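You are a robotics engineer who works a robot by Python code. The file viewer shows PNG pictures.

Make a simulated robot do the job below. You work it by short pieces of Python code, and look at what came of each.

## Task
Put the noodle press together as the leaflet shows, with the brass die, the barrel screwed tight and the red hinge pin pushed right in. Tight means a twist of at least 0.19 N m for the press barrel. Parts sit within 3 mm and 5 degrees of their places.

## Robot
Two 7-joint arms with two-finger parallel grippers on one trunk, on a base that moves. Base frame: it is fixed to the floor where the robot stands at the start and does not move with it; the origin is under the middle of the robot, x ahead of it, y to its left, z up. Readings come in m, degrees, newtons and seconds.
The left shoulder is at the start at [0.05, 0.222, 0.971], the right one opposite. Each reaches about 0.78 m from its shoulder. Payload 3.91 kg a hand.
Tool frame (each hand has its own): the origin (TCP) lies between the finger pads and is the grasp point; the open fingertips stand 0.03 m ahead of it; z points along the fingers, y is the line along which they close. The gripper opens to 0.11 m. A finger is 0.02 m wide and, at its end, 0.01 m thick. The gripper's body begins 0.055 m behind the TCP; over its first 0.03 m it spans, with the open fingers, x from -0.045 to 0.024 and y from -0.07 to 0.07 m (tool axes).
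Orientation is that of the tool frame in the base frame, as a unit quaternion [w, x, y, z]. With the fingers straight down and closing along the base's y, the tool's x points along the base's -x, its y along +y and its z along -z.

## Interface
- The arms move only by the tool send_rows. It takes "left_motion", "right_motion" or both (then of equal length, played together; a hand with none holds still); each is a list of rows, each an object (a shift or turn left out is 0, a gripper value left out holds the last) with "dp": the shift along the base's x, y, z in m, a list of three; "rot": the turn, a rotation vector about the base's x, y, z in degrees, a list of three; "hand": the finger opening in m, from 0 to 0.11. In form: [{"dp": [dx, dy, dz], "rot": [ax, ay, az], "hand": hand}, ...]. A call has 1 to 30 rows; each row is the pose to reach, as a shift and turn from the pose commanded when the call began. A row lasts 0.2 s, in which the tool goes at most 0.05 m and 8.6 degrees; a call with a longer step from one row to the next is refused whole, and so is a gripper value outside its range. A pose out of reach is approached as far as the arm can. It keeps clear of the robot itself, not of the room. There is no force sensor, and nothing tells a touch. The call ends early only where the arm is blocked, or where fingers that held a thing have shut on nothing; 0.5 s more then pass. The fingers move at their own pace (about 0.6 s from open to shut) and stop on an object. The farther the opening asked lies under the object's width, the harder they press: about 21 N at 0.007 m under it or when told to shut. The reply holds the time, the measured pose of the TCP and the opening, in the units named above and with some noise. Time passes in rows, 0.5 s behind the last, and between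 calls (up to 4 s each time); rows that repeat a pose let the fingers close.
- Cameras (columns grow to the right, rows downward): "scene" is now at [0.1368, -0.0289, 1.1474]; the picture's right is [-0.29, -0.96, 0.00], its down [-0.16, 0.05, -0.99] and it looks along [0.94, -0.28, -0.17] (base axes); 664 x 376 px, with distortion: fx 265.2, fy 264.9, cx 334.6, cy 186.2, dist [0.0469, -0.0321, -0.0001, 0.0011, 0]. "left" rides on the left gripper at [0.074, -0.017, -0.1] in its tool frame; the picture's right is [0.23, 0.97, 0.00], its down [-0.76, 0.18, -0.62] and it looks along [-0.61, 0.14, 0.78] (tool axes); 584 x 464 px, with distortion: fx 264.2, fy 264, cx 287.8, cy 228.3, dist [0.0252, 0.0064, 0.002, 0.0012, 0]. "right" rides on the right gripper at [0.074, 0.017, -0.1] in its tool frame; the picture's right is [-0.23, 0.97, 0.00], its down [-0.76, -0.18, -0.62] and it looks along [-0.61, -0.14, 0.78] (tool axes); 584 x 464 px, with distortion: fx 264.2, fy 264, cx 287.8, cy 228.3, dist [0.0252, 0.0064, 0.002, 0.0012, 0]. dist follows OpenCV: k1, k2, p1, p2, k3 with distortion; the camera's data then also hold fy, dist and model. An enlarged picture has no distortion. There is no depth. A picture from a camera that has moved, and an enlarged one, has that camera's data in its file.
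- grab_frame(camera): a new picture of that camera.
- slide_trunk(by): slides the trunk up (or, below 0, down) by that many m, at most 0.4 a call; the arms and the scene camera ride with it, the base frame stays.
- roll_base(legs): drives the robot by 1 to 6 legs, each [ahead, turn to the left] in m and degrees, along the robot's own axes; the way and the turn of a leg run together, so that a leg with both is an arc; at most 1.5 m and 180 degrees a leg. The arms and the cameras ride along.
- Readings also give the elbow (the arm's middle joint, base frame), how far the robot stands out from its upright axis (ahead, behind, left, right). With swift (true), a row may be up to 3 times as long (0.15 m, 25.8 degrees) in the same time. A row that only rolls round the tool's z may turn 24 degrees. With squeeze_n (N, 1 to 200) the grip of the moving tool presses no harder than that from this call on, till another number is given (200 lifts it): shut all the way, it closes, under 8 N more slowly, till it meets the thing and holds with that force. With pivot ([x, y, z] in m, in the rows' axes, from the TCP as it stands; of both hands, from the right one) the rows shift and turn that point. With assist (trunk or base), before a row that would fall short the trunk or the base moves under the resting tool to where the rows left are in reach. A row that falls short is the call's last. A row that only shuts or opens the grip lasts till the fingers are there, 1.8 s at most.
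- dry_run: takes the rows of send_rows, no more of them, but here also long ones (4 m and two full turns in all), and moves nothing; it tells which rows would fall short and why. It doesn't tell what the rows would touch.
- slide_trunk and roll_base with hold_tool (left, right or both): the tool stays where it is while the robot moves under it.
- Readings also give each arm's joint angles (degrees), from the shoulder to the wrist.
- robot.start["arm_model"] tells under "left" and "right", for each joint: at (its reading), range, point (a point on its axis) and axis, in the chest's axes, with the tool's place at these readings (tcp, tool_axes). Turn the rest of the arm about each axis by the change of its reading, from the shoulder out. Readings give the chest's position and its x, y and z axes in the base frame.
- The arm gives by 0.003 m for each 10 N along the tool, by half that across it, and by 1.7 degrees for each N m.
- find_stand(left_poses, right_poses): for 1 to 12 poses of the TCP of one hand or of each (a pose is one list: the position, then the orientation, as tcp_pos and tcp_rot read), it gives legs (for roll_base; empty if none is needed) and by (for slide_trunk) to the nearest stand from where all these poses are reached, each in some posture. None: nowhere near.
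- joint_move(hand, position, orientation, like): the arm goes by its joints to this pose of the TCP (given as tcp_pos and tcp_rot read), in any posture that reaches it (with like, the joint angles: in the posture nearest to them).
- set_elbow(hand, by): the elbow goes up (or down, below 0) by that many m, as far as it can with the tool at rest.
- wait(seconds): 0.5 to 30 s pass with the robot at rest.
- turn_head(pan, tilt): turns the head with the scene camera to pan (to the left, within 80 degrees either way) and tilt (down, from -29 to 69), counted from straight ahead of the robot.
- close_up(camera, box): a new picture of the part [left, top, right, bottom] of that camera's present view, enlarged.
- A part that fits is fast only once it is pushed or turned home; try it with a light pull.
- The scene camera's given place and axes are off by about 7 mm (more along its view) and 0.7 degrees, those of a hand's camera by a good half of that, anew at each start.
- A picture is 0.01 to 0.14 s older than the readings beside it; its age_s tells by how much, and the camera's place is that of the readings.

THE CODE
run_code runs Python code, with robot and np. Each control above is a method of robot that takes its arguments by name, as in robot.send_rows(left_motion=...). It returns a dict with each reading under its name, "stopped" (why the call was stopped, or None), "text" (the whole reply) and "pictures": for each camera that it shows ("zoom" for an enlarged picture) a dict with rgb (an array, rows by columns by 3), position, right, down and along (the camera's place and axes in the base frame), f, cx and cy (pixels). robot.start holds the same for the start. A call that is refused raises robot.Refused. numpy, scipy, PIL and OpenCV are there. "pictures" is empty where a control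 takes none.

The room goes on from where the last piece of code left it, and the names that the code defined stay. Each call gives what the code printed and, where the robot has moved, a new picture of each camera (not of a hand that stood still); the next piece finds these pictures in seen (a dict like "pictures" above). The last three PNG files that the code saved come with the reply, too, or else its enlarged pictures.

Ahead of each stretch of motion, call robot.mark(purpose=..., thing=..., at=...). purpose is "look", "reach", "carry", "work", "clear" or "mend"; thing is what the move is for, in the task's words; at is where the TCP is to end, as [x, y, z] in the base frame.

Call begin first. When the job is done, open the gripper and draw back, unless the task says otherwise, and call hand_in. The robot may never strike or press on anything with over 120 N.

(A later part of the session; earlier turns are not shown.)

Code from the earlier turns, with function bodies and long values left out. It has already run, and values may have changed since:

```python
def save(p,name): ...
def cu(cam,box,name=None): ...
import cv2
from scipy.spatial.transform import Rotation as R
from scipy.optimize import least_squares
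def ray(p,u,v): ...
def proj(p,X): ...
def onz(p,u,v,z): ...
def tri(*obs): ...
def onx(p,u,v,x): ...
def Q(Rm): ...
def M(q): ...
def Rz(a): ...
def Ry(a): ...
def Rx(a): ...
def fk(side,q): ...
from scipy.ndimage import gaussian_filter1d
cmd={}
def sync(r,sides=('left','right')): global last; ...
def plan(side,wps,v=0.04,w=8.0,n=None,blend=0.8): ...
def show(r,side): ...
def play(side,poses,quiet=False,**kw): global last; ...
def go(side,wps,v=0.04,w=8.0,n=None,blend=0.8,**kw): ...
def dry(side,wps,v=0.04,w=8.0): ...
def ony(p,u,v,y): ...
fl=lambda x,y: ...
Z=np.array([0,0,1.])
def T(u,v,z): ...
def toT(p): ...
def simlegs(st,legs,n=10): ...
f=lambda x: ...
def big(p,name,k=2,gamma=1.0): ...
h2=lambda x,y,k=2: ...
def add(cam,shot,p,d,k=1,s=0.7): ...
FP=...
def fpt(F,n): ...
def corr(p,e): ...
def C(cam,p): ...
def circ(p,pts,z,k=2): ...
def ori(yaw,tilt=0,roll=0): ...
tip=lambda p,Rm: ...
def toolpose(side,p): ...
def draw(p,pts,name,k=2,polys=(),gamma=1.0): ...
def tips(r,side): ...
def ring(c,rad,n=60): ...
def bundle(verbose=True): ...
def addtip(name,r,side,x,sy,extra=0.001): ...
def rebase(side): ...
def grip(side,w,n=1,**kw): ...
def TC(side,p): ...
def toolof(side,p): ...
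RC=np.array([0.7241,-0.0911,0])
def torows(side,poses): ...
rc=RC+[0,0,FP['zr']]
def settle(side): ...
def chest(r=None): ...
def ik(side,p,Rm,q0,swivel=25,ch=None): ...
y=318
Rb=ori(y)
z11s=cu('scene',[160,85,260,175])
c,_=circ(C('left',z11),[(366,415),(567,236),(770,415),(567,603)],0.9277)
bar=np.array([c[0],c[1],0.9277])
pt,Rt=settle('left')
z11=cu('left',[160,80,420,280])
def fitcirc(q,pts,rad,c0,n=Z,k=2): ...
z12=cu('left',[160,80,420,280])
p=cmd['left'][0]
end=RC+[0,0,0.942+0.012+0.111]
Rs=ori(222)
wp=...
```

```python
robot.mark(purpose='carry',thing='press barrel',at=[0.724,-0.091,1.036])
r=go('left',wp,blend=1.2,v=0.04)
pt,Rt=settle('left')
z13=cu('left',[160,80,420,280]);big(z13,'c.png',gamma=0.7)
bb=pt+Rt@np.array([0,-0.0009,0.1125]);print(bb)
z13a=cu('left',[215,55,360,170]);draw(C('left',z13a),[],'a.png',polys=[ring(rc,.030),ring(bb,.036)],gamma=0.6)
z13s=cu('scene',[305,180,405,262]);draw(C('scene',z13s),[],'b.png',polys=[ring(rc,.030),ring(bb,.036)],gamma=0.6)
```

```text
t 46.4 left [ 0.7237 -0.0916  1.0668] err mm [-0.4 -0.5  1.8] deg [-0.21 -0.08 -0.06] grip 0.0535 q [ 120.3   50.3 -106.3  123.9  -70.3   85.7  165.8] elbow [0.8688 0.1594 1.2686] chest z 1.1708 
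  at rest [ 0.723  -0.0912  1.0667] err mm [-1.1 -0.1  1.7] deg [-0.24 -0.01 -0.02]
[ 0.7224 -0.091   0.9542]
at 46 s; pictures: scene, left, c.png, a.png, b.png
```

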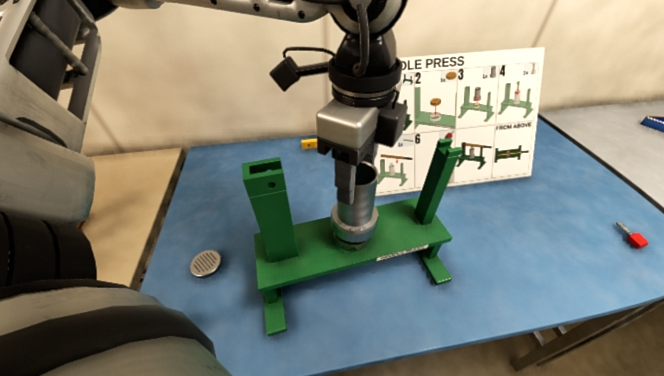

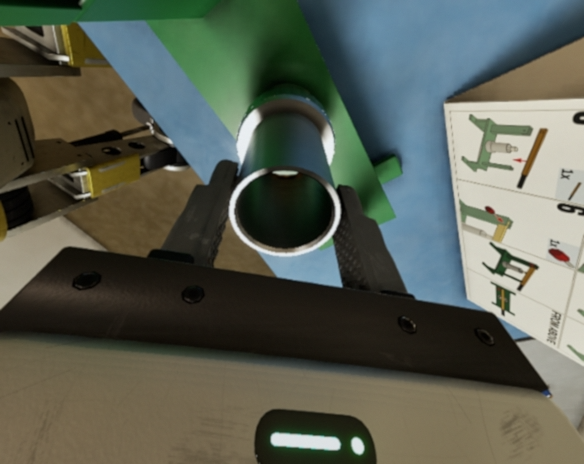

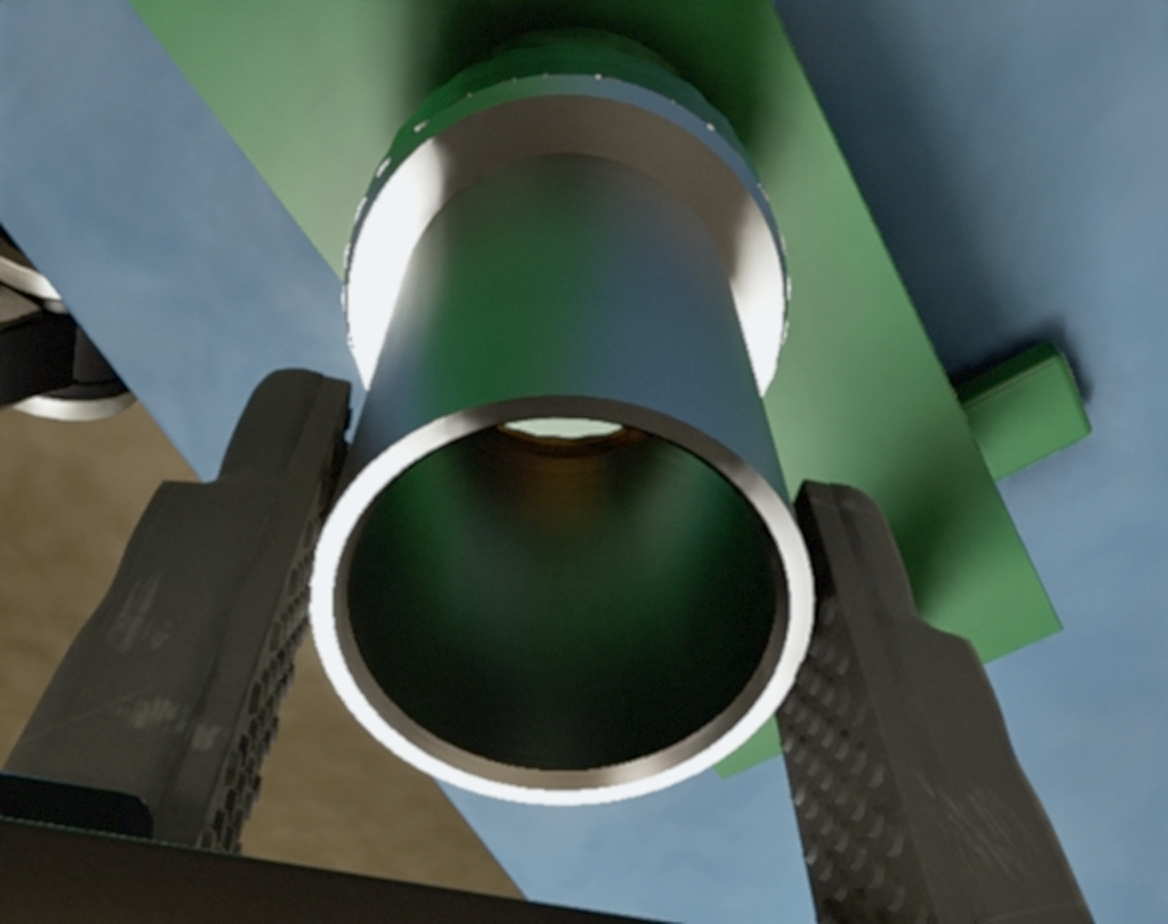

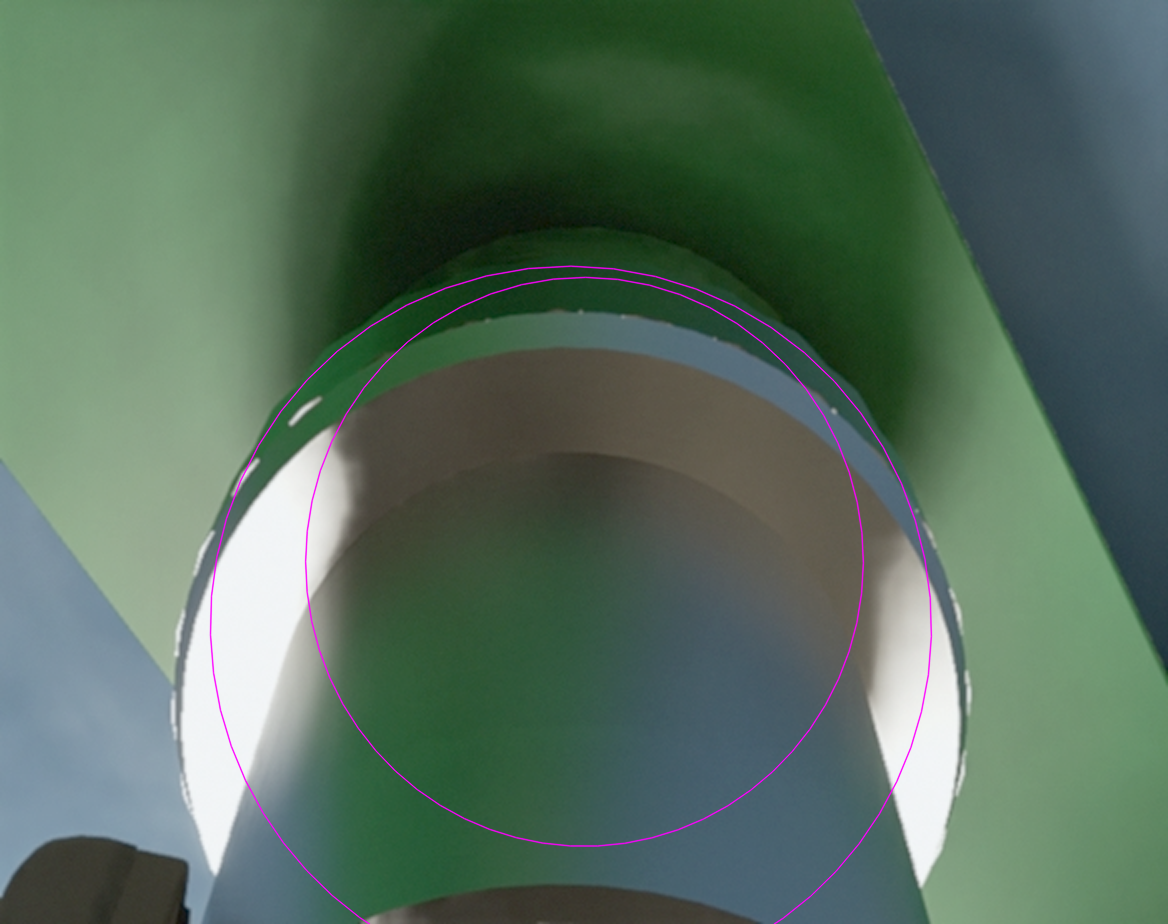

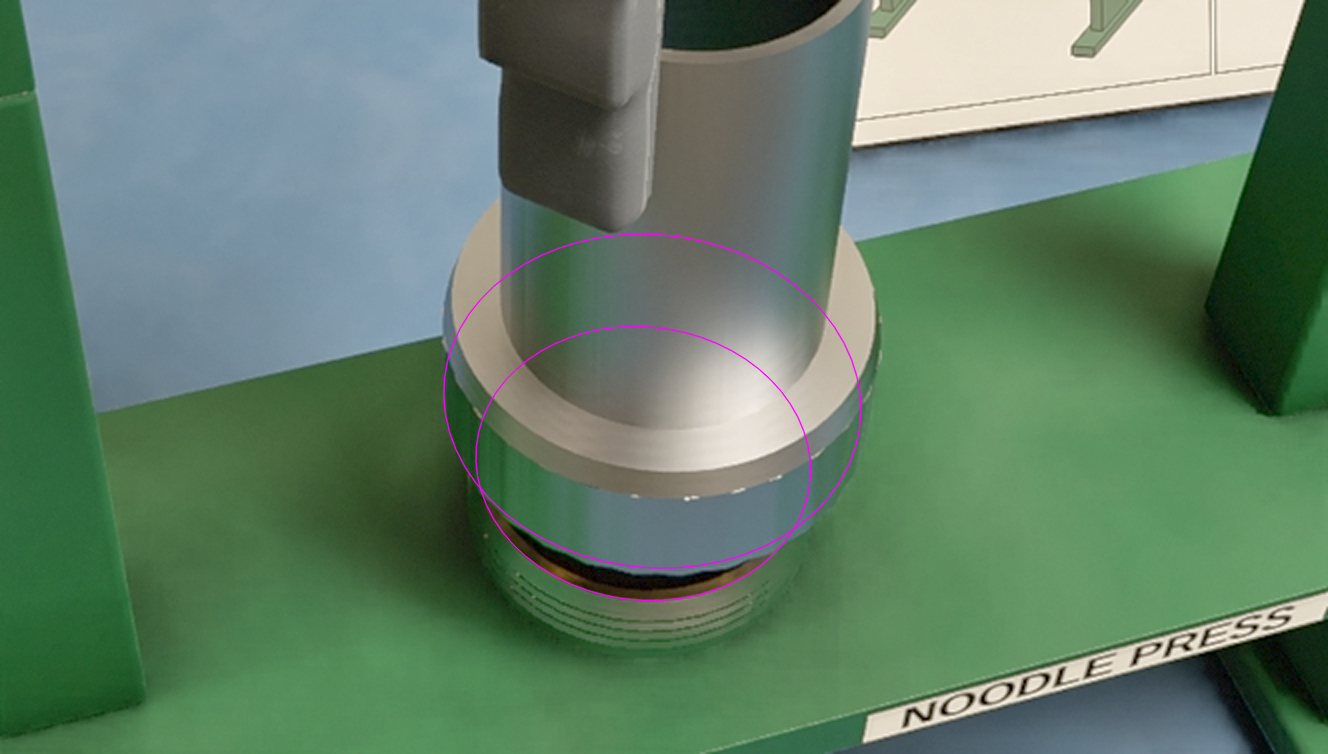

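```python
def toF(X): return Rz(-FP['yaw'])@(np.array(X)-[FP['x'],FP['y'],0])
def Fr(a,b,z): return np.array([FP['x'],FP['y'],0])+Rz(FP['yaw'])@np.array([a,b,z])
q=C('left',z13)
for n,uv in dict(BR=(1061,628),FR=(724,778),b1=(773,2),b2=(958,400),f1=(131,2),f2=(338,272)).items(): print(n,toF(onz(q,*h2(*uv),FP['zb'])))
print('barrel bottom',toF(bb))
fl_pts=[(181,720),(230,535),(330,427),(570,347),(800,425),(900,528),(961,720)]
for zz in (.086,.088,.090): print(zz,circ(TC('left',z13a),fl_pts,zz))
print(fitcirc(TC('left',z13a),[(315,588),(400,505),(570,452),(740,505),(825,590)],0.027,[0,0,.088]))
for zz in (.086,.088,.090): 
    c,e=circ(C('scene',z13s),[(451,300),(470,230),(500,405),(675,472),(830,410),(875,310),(850,240)],pt[2]-zz);print(zz,c,e,toF([c[0],c[1],0]))
print(circ(C('scene',z13s),[(510,545),(570,587),(650,601),(720,587),(770,555)],FP['zr']))
```

```text
BR [ 0.0493 -0.1605  0.9153]
FR [-0.0504 -0.1606  0.9153]
b1 [0.0504 0.01   0.9153]
b2 [ 0.0502 -0.0846  0.9153]
f1 [-0.05    0.0739  0.9153]
f2 [-0.05    0.0141  0.9153]
barrel bottom [-0.0015  0.      0.9542]
0.086 (array([-0.0001, -0.0008,  0.0352]), np.float64(0.0002))
0.088 (array([-0.0009, -0.0007,  0.0355]), np.float64(0.0002))
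0.09 (array([-0.0017, -0.0005,  0.0359]), np.float64(0.0002))
(array([ 0.0004, -0.0009,  0.0846]), np.float64(9.845654060564729e-05))
0.086 [ 0.7213 -0.091   0.0348] 0.0004 [-0.0026 -0.      0.    ]
0.088 [ 0.7229 -0.0917  0.0351] 0.0004 [-0.001  -0.0006  0.    ]
0.09 [ 0.7244 -0.0924  0.0353] 0.0004 [ 0.0005 -0.0013  0.    ]
(array([ 0.7239, -0.0904,  0.0298]), np.float64(0.0002))
at 46 s; pictures: none, as the robot has not moved
```

```python
cmd['left'][0]=pt.copy()
ax=pt+[0.0017,-0.0001,0]
def atz(zb): return np.array([ax[0],ax[1],zb+0.1125])
r=go('left',[(atz(0.948),None,None,0.006),(atz(0.928),None,None,0.005)],blend=0.3)
pt,Rt=settle('left');print('bottom',pt[2]-0.1125)
def lookbar(name='b.png'):
    z=cu('scene',[305,180,405,262]);big(z,name,gamma=0.6);return z
z14s=lookbar()
```

```text
t 47.9 left [ 0.7247 -0.0915  1.045 ] err mm [-0.  -0.2  4.5] deg [-0.15  0.07 -0.06] grip 0.0532 q [ 117.6   50.5 -107.9  124.8  -73.6   83.5  166.2] elbow [0.8708 0.1575 1.2607] chest z 1.1711 
  at rest [ 0.7236 -0.0923  1.0447] err mm [-1.1 -1.   4.2] deg [-0.19  0.04  0.05]
bottom 0.932243519471146
at 48 s; pictures: scene, left, b.png
```

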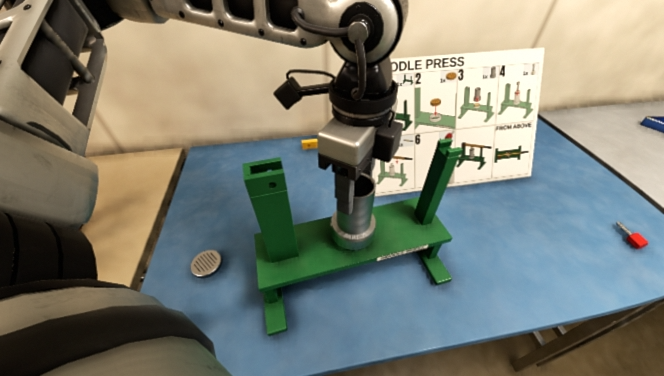

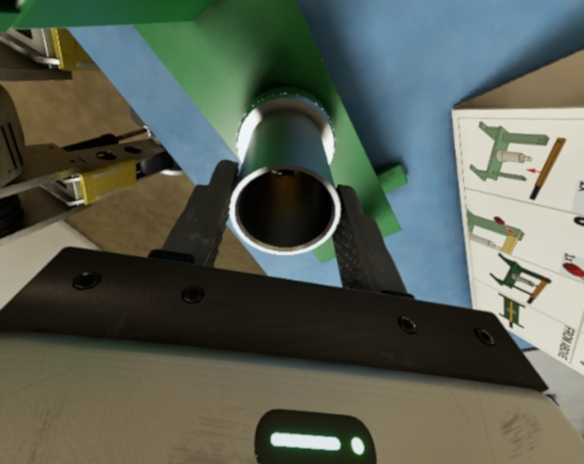

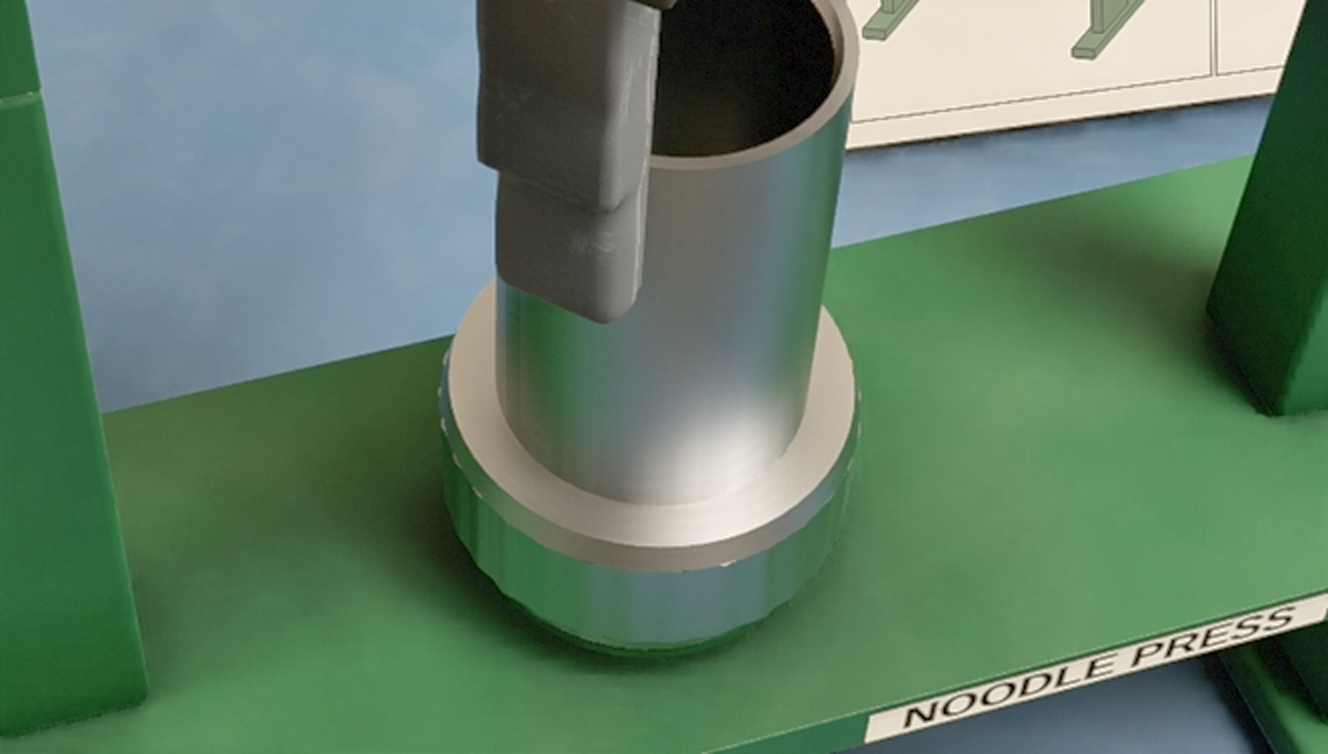

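```python
for zz in (.085,.086,.088): 
    c,e=circ(C('scene',z14s),[(448,378),(470,305),(500,485),(660,546),(810,485),(856,385),(838,330)],pt[2]-zz);print(zz,c,e,toF([c[0],c[1],0]))
z14=cu('left',[160,80,420,280]);big(z14,'c.png',gamma=0.7)
print(toF(pt+Rt@np.array([0,-0.0009,0.1125])))
for z_,pp in((z13s,[(146,703),(864,713),(1270,414)]),(z14s,[(149,701),(866,714),(1270,415)])): print([toF(onz(C('scene',z_),*h2(*uv),FP['zb'])) for uv in pp])
```

```text
0.085 [ 0.722  -0.09    0.0347] 0.0006 [-0.002  0.001  0.   ]
0.086 [ 0.7227 -0.0903  0.0348] 0.0006 [-0.0013  0.0008  0.    ]
0.088 [ 0.7241 -0.091   0.035 ] 0.0006 [0.0002 0.0001 0.    ]
[-0.001  -0.0009  0.9322]
[array([-0.0134,  0.0946,  0.9153]), array([-0.0498, -0.0242,  0.9153]), array([-0.012 , -0.1235,  0.9153])]
[array([-0.0131,  0.0945,  0.9153]), array([-0.0501, -0.0241,  0.9153]), array([-0.012 , -0.1232,  0.9153])]
at 48 s; pictures: c.png
```

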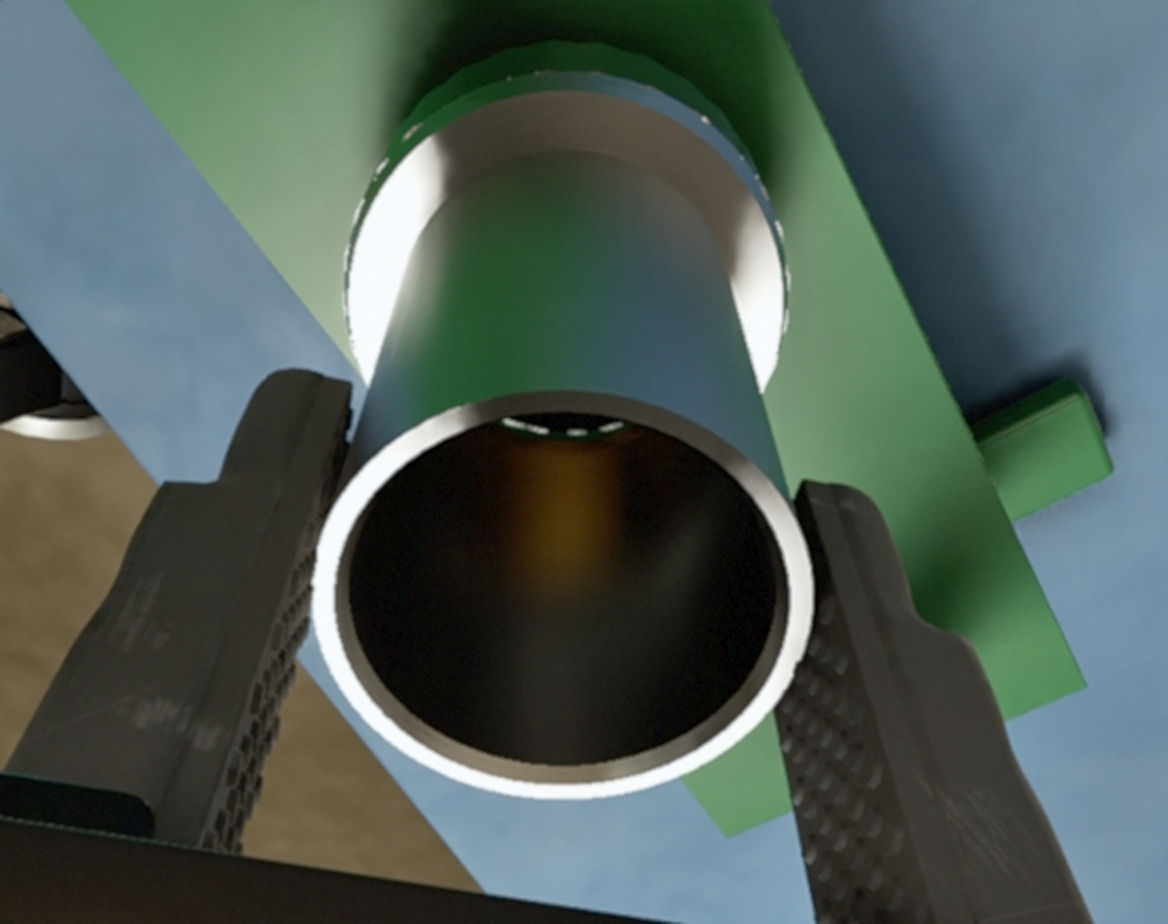

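```python
q=C('left',z14)
for n,uv in dict(BR=(1086,686),FR=(731,837),b1=(767,2),b2=(974,436),f1=(67,2),f2=(340,355)).items(): print(n,toF(onz(q,*h2(*uv),FP['zb'])))
print(fitcirc(TC('left',z13),[(310,603),(562,397),(816,603),(563,805)],0.027,[0,0,0.003]),fitcirc(TC('left',z14),[(312,598),(562,392),(815,598),(563,800)],0.027,[0,0,0.003]))
ax=ax+[0.0007,0,0]
r=go('left',[(atz(0.925),None,None,0.002)])
pt,Rt=settle('left');print('bottom',pt[2]-0.1125)
z15s=lookbar();z15=cu('left',[160,80,420,280]);big(z15,'c.png',gamma=0.7)
```

```text
BR [ 0.0487 -0.1625  0.9153]
FR [-0.0507 -0.1628  0.9153]
b1 [0.0492 0.0144 0.9153]
b2 [ 0.0497 -0.0821  0.9153]
f1 [-0.0509  0.0779  0.9153]
f2 [-0.0522  0.0041  0.9153]
(array([ 0.0002, -0.0008,  0.0041]), np.float64(0.00017009291213973196)) (array([ 0.0003, -0.0008,  0.0049]), np.float64(0.00012946862285816152))
t 48.7 left [ 0.7247 -0.0915  1.045 ] err mm [-0.7 -0.2  7.5] deg [-0.15  0.07 -0.06] grip 0.0532 q [ 117.5   50.5 -107.9  124.6  -73.6   83.5  166. ] elbow [0.8708 0.1575 1.2607] chest z 1.1716 
  at rest [ 0.7236 -0.0923  1.0447] err mm [-1.8 -1.   7.2] deg [-0.2   0.05  0.04]
bottom 0.9321599145267956
at 49 s; pictures: scene, b.png, c.png
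```

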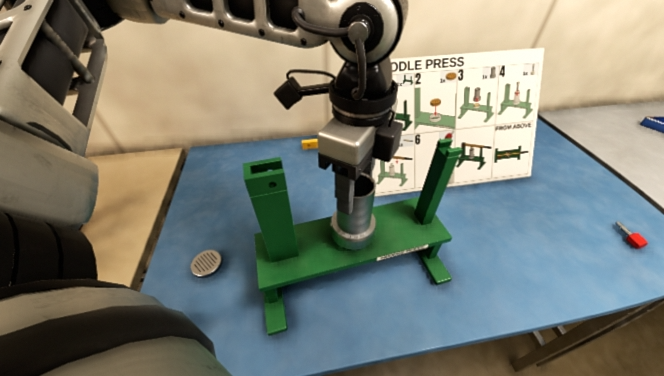

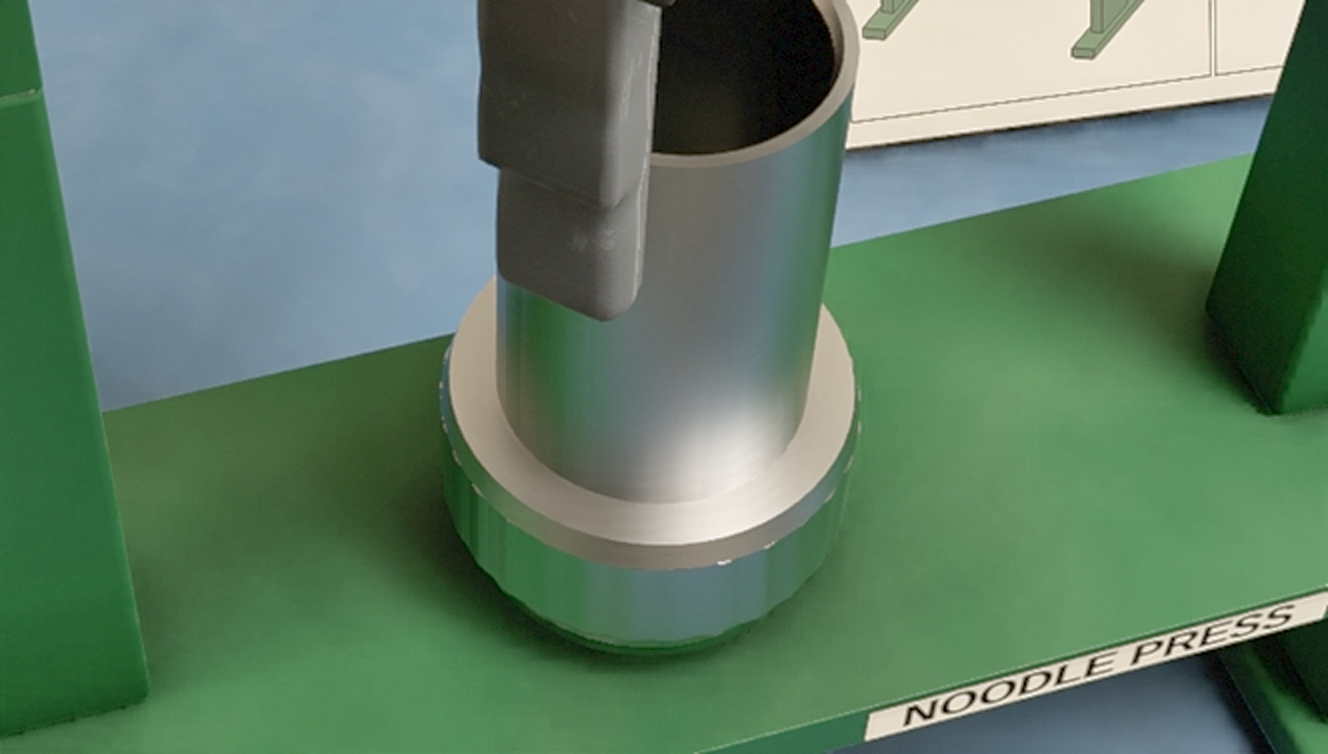

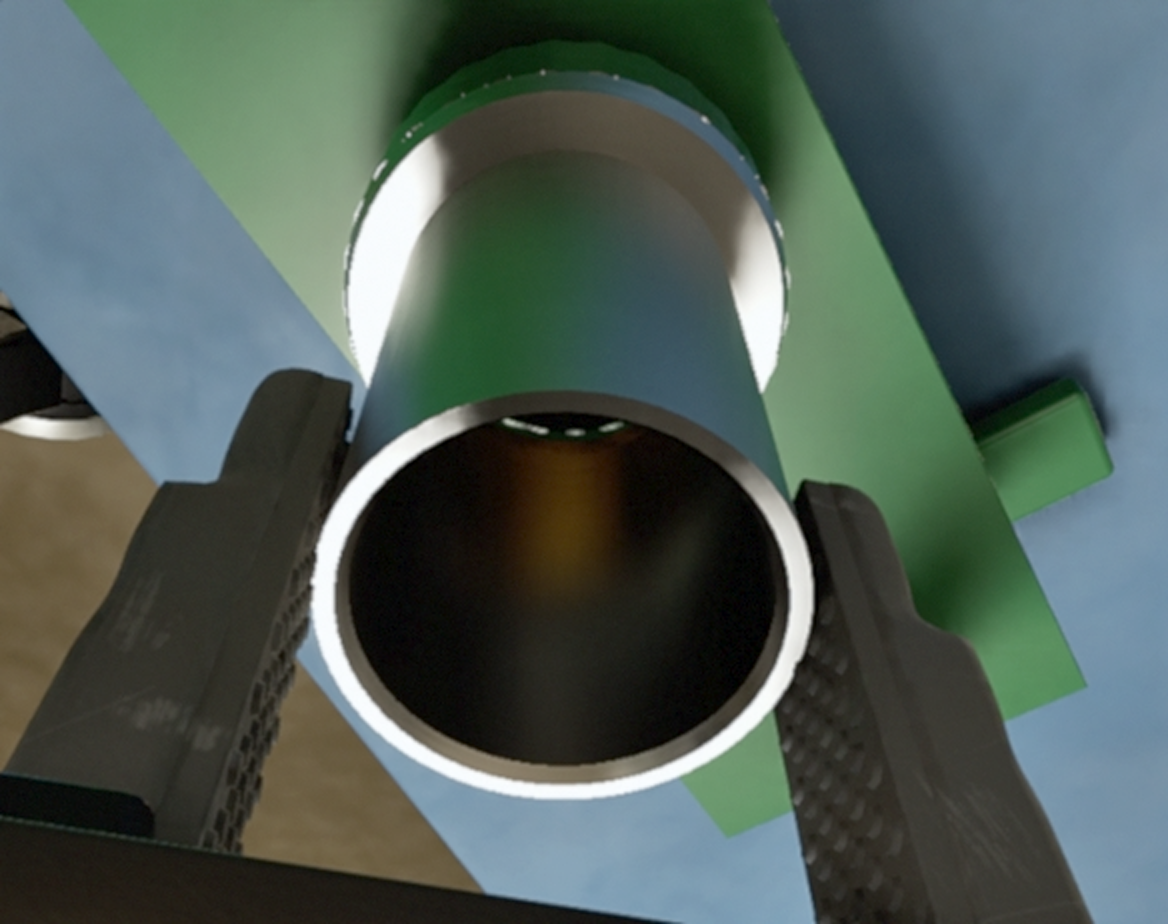

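```python
robot.mark(purpose='work',thing='press barrel',at=[0.724,-0.091,1.033])
yaw=222.
def screw(da,zb,w=8.0):
    global yaw
    n=int(np.ceil(abs(da)/w));p0=cmd['left'][0].copy();p1=atz(zb)
    poses=[(p0+(p1-p0)*(i+1)/n,ori(yaw-da*(i+1)/n),cmd['left'][2]) for i in range(n)]
    yaw-=da
    r=play('left',poses);pt,Rt=settle('left');print('  yaw',yaw,'bottom',round(pt[2]-0.1125,4),[l for l in r['text'].split('\n') if 'allow' in l]);return r
r=screw(16,0.928);r=screw(74,0.927)
z16s=lookbar();z16=cu('left',[160,80,420,280]);big(z16,'c.png',gamma=0.7)
```

```text
t 49.7 left [ 0.7249 -0.0918  1.0448] err mm [-0.5 -0.5  4.3] deg [-0.03  0.11 -0.12] grip 0.0532 q [ 116.1   50.8 -106.2  124.6  -74.1   84.5  150.2] elbow [0.8707 0.1528 1.255 ] chest z 1.1714 
  at rest [ 0.7248 -0.0909  1.0447] err mm [-0.6  0.4  4.2] deg [-0.13 -0.   -0.06]
  yaw 206.0 bottom 0.9322 ["left joints allow a turn about the tool's z of: [320.0, -20.0]"]
t 52.3 left [ 0.7244 -0.0915  1.0444] err mm [-1.  -0.2  4.9] deg [-0.06  0.15 -0.31] grip 0.0532 q [ 112.    51.2 -101.7  124.4  -75.5   87.    76.8] elbow [0.8729 0.1541 1.2435] chest z 1.1717 
  at rest [ 0.7238 -0.0923  1.0437] err mm [-1.6 -1.   4.2] deg [ 0.07  0.04 -0.09]
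  yaw 132.0 bottom 0.9312 ["left joints allow a turn about the tool's z of: [250.0, -110.0]"]
at 52 s; pictures: scene, left, b.png, c.png
```

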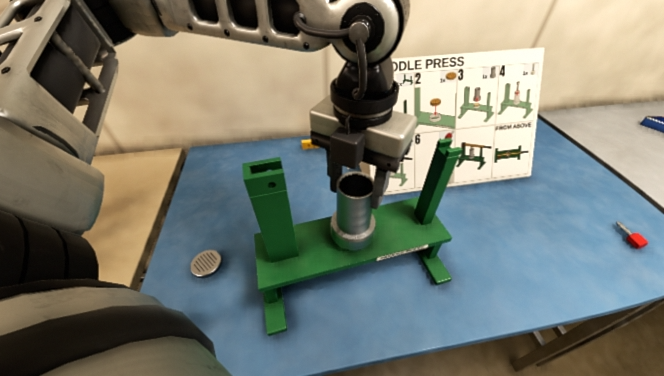

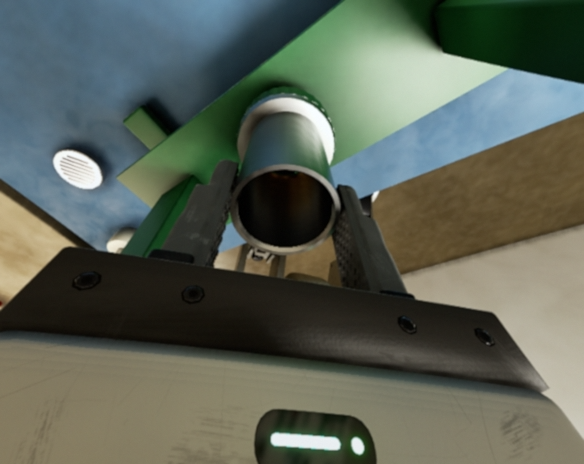

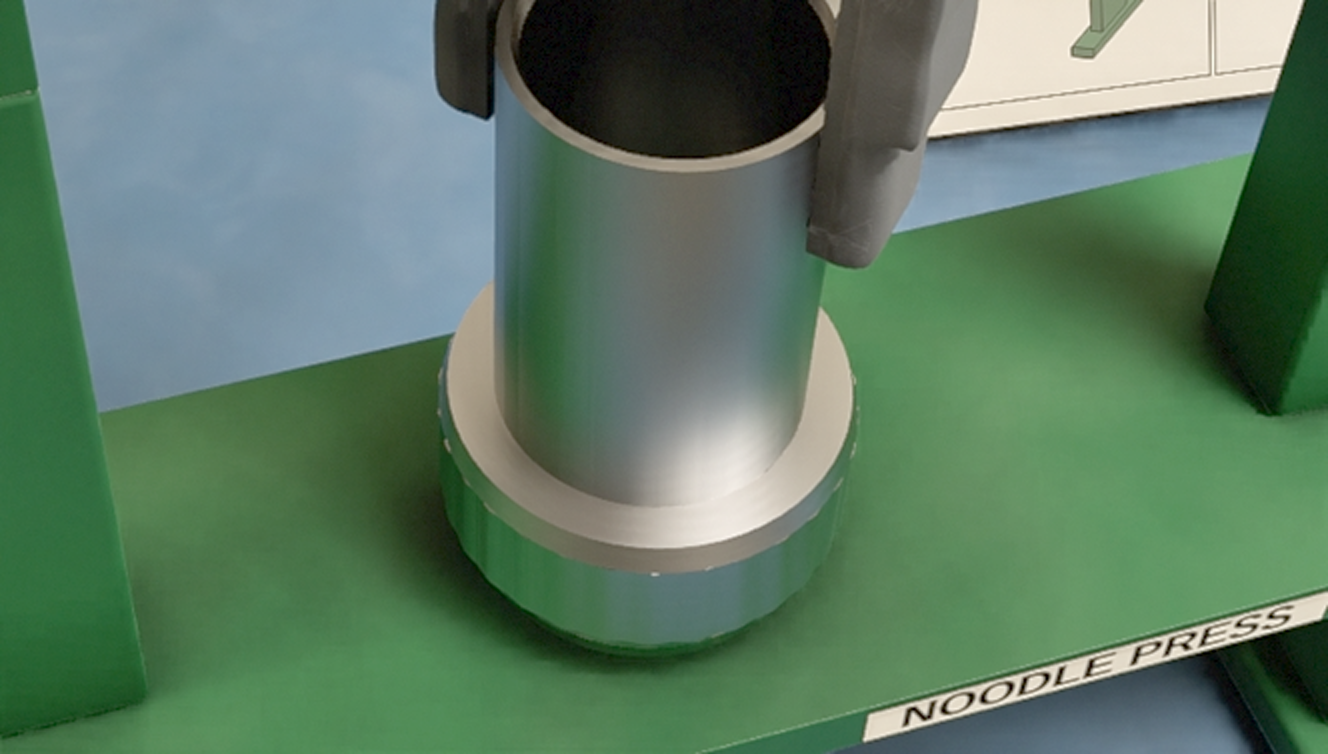

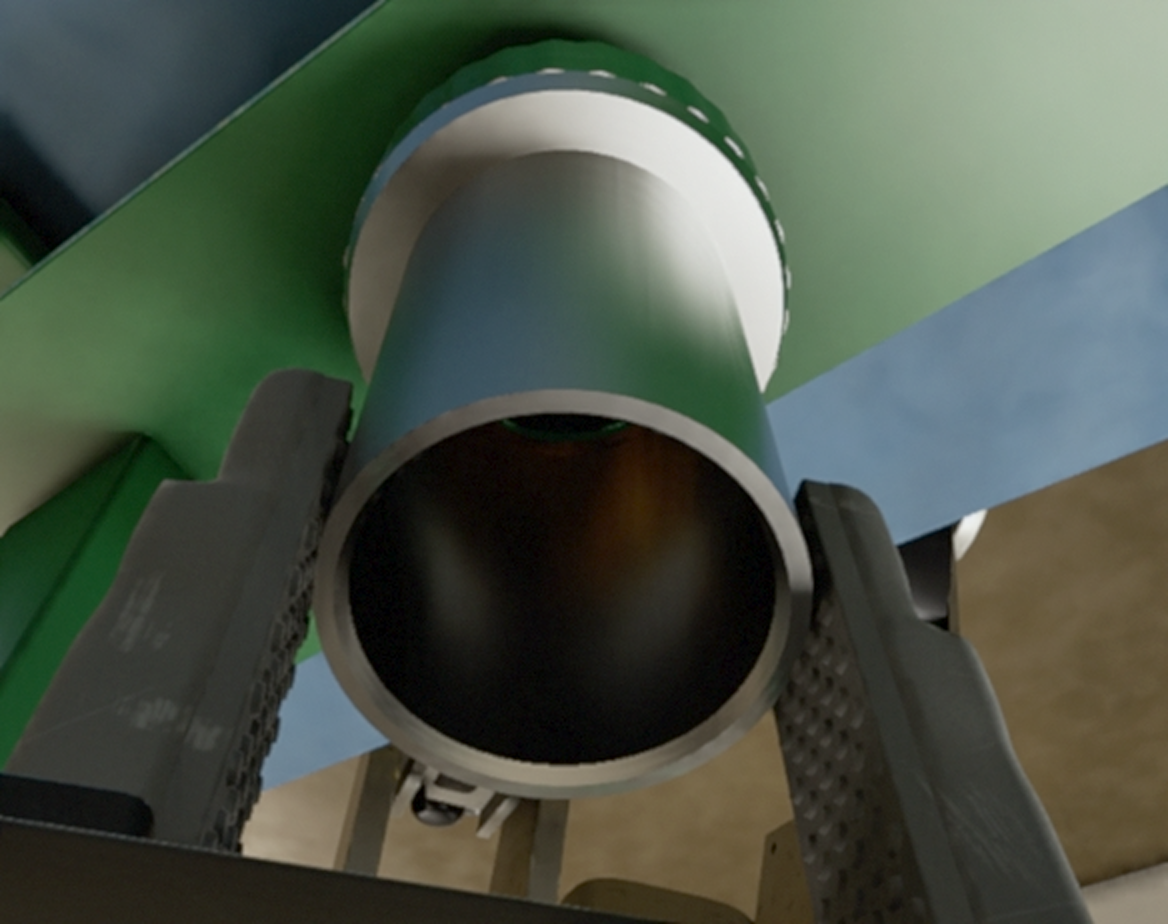

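```python
def screw(da,zb=None,w=8.0,**kw):
    global yaw
    n=int(np.ceil(abs(da)/w));p0=cmd['left'][0].copy();p1=p0 if zb is None else atz(zb)
    poses=[(p0+(p1-p0)*(i+1)/n,ori(yaw-da*(i+1)/n),cmd['left'][2]) for i in range(n)]
    yaw-=da
    r=play('left',poses,**kw);pt,Rt=settle('left');print('  yaw',yaw,'bottom',round(pt[2]-0.1125,4),[l[-16:] for l in r['text'].split('\n') if 'allow' in l])
    return pt[2]-0.1125,R.from_matrix(Rt@cmd['left'][1].T).as_rotvec(degrees=True)[2]
b,e=screw(64,0.9275,squeeze_n=13)
z16s=lookbar();z16=cu('left',[160,80,420,280]);big(z16,'c.png',gamma=0.7)
```

```text
t 54.2 left [ 0.7241 -0.0926  1.0426] err mm [-1.3 -1.3  2.6] deg [-0.06  0.1  -0.27] grip 0.0532 q [108.4  51.6 -97.8 124.7 -76.9  88.9  13.5] elbow [0.8777 0.1529 1.2316] chest z 1.1719 
  at rest [ 0.723  -0.0915  1.0436] err mm [-2.4 -0.2  3.6] deg [-0.04  0.02 -0.26]
  yaw 68.0 bottom 0.9311 [' [180.0, -160.0]']
at 54 s; pictures: scene, left, b.png, c.png
```

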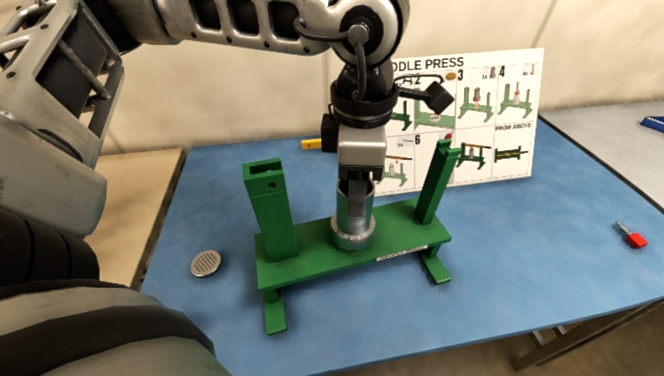

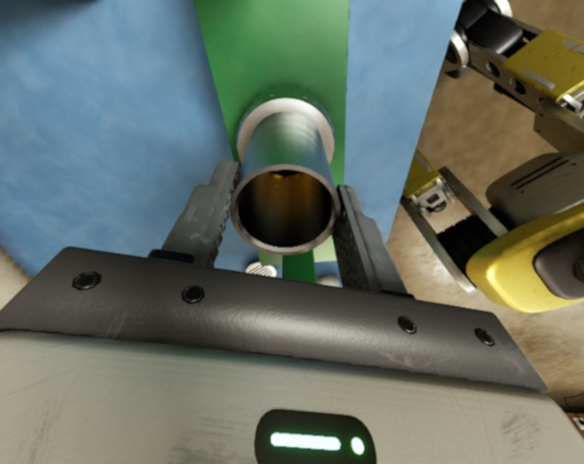

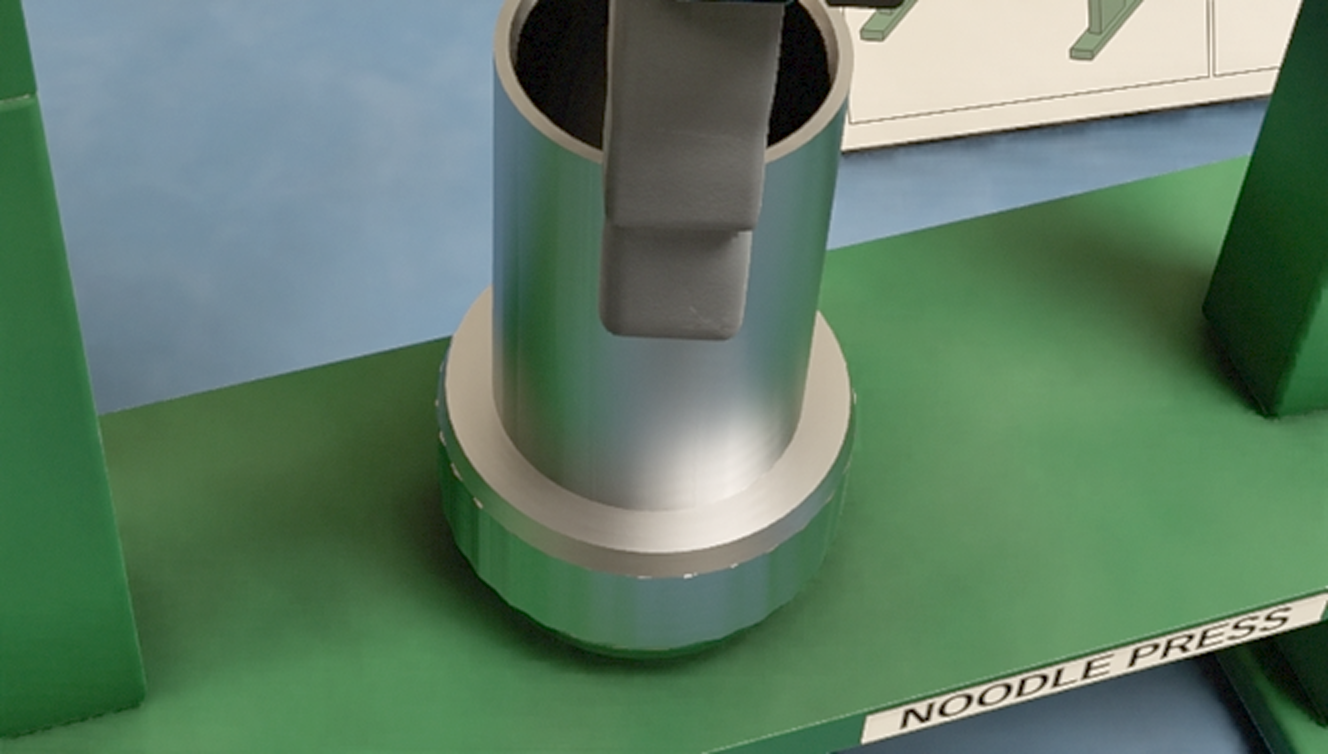

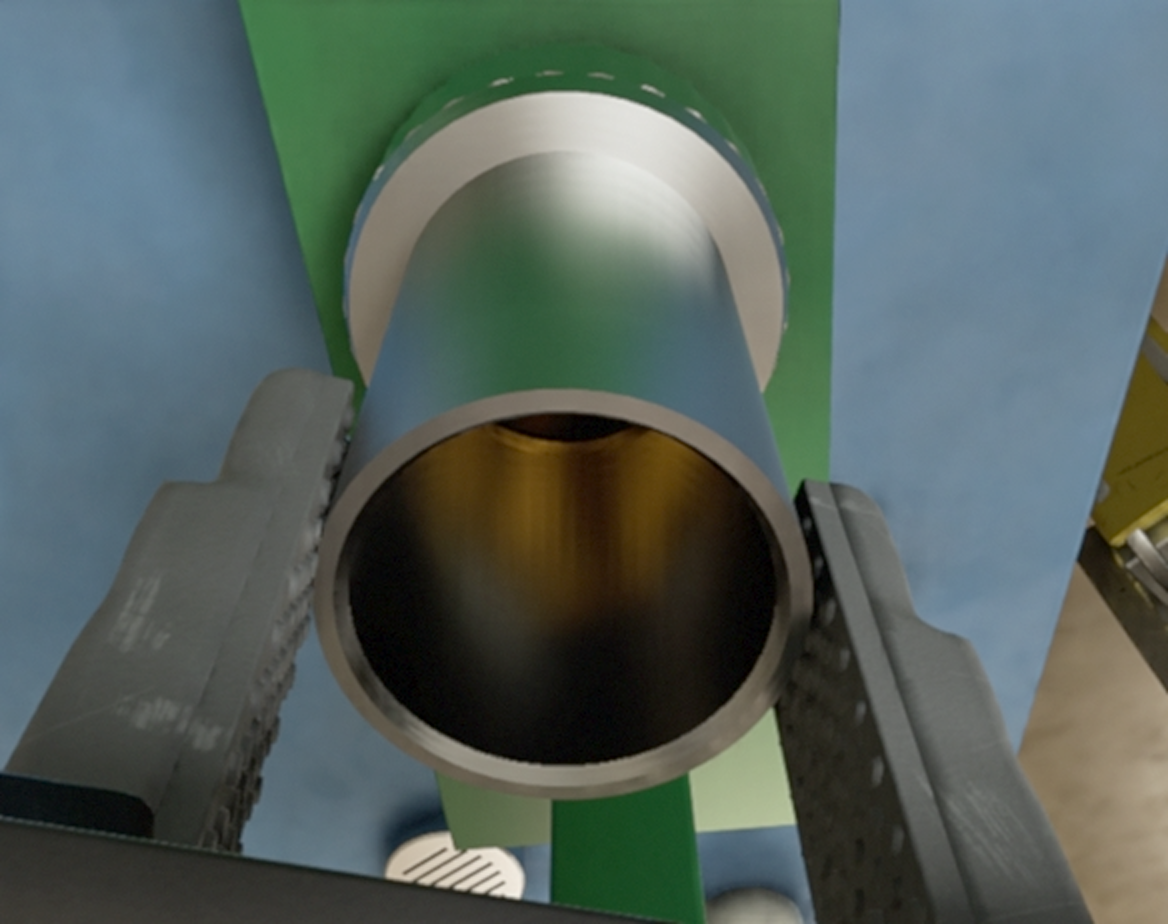

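```python
def gray(p): return cv2.cvtColor(p['rgb'],cv2.COLOR_RGB2GRAY).astype(np.float32)
def shift(ref,p,box,m=12):
    x0,y0,x1,y1=box;a=gray(ref)[y0:y1,x0:x1];g=cv2.copyMakeBorder(gray(p),m,m,m,m,cv2.BORDER_REPLICATE);b=g[y0:y1+2*m,x0:x1+2*m]
    c=cv2.matchTemplate(b,a,cv2.TM_CCOEFF_NORMED);_,mx,_,(i,j)=cv2.minMaxLoc(c)
    def sub(v,k): return 0 if k in(0,len(v)-1) else 0.5*(v[k-1]-v[k+1])/(v[k-1]-2*v[k]+v[k+1])
    return np.array([i+sub(c[j],i)-m,j+sub(c[:,i],j)-m,mx])
def flangey(p):
    g=gray(p)[:,322:338].mean(1);d=np.diff(gaussian_filter1d(g,0.8));k=265+np.argmin(d[265:305])
    return k+0.5*(d[k-1]-d[k+1])/(d[k-1]-2*d[k]+d[k+1])
def barstate(p):
    a=shift(z15s,p,(425,325,520,372));b=shift(z15s,p,(2,30,35,70));c=shift(z15s,p,(560,5,640,55))
    dz=(flangey(p)-a[1]-flangey(z15s))/1.62
    print('  sunk mm',round(float(dz),2),'label',a.round(1),'post',b.round(1),'leaflet',c.round(1));return dz,np.abs((a-b)[:2]).max()
barstate(z16s)
for da,zb in((88,0.9265),(88,0.9255)):
    b,e=screw(da,zb);dz,mv=barstate(lookbar())
    if e>0.35 or mv>3: break
z16=cu('left',[160,80,420,280]);big(z16,'c.png',gamma=0.7)
```

```text
sunk mm 1.7 label [-1.4  1.1  1. ] post [-2.8  2.2  1. ] leaflet [-1.2  0.6  1. ]
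t 56.7 left [ 0.7231 -0.091   1.0426] err mm [-2.3  0.3  3.6] deg [ 0.15  0.21 -0.17] grip 0.0533 q [103.5  51.8 -92.4 124.8 -78.3  92.  -73.6] elbow [0.8789 0.15   1.2169] chest z 1.1721 
  at rest [ 0.7234 -0.091   1.0419] err mm [-2.   0.3  2.9] deg [-0.08  0.11 -0.16]
  yaw -20.0 bottom 0.9294 [' [100.0, -250.0]']
  sunk mm 2.33 label [-0.3  0.1  1. ] post [-1.2  0.8  1. ] leaflet [-0.2 -0.   1. ]
t 59.2 left [ 0.7248 -0.0918  1.0415] err mm [-0.6 -0.5  3.5] deg [-0.25 -0.04  0.02] grip 0.053 q [ 100.2   52.1  -88.7  124.9  -79.5   93.8 -161.1] elbow [0.8787 0.1495 1.2091] chest z 1.1717 
  at rest [ 0.7232 -0.0928  1.0421] err mm [-2.2 -1.5  4.1] deg [-0.22  0.13  0.04]
  yaw -108.0 bottom 0.9296 [': [10.0, -350.0]']
  sunk mm 2.91 label [-0.7  0.   1. ] post [-2.1 -0.2  1. ] leaflet [ 0.  -0.7  1. ]
at 59 s; pictures: scene, left, b.png, c.png
```

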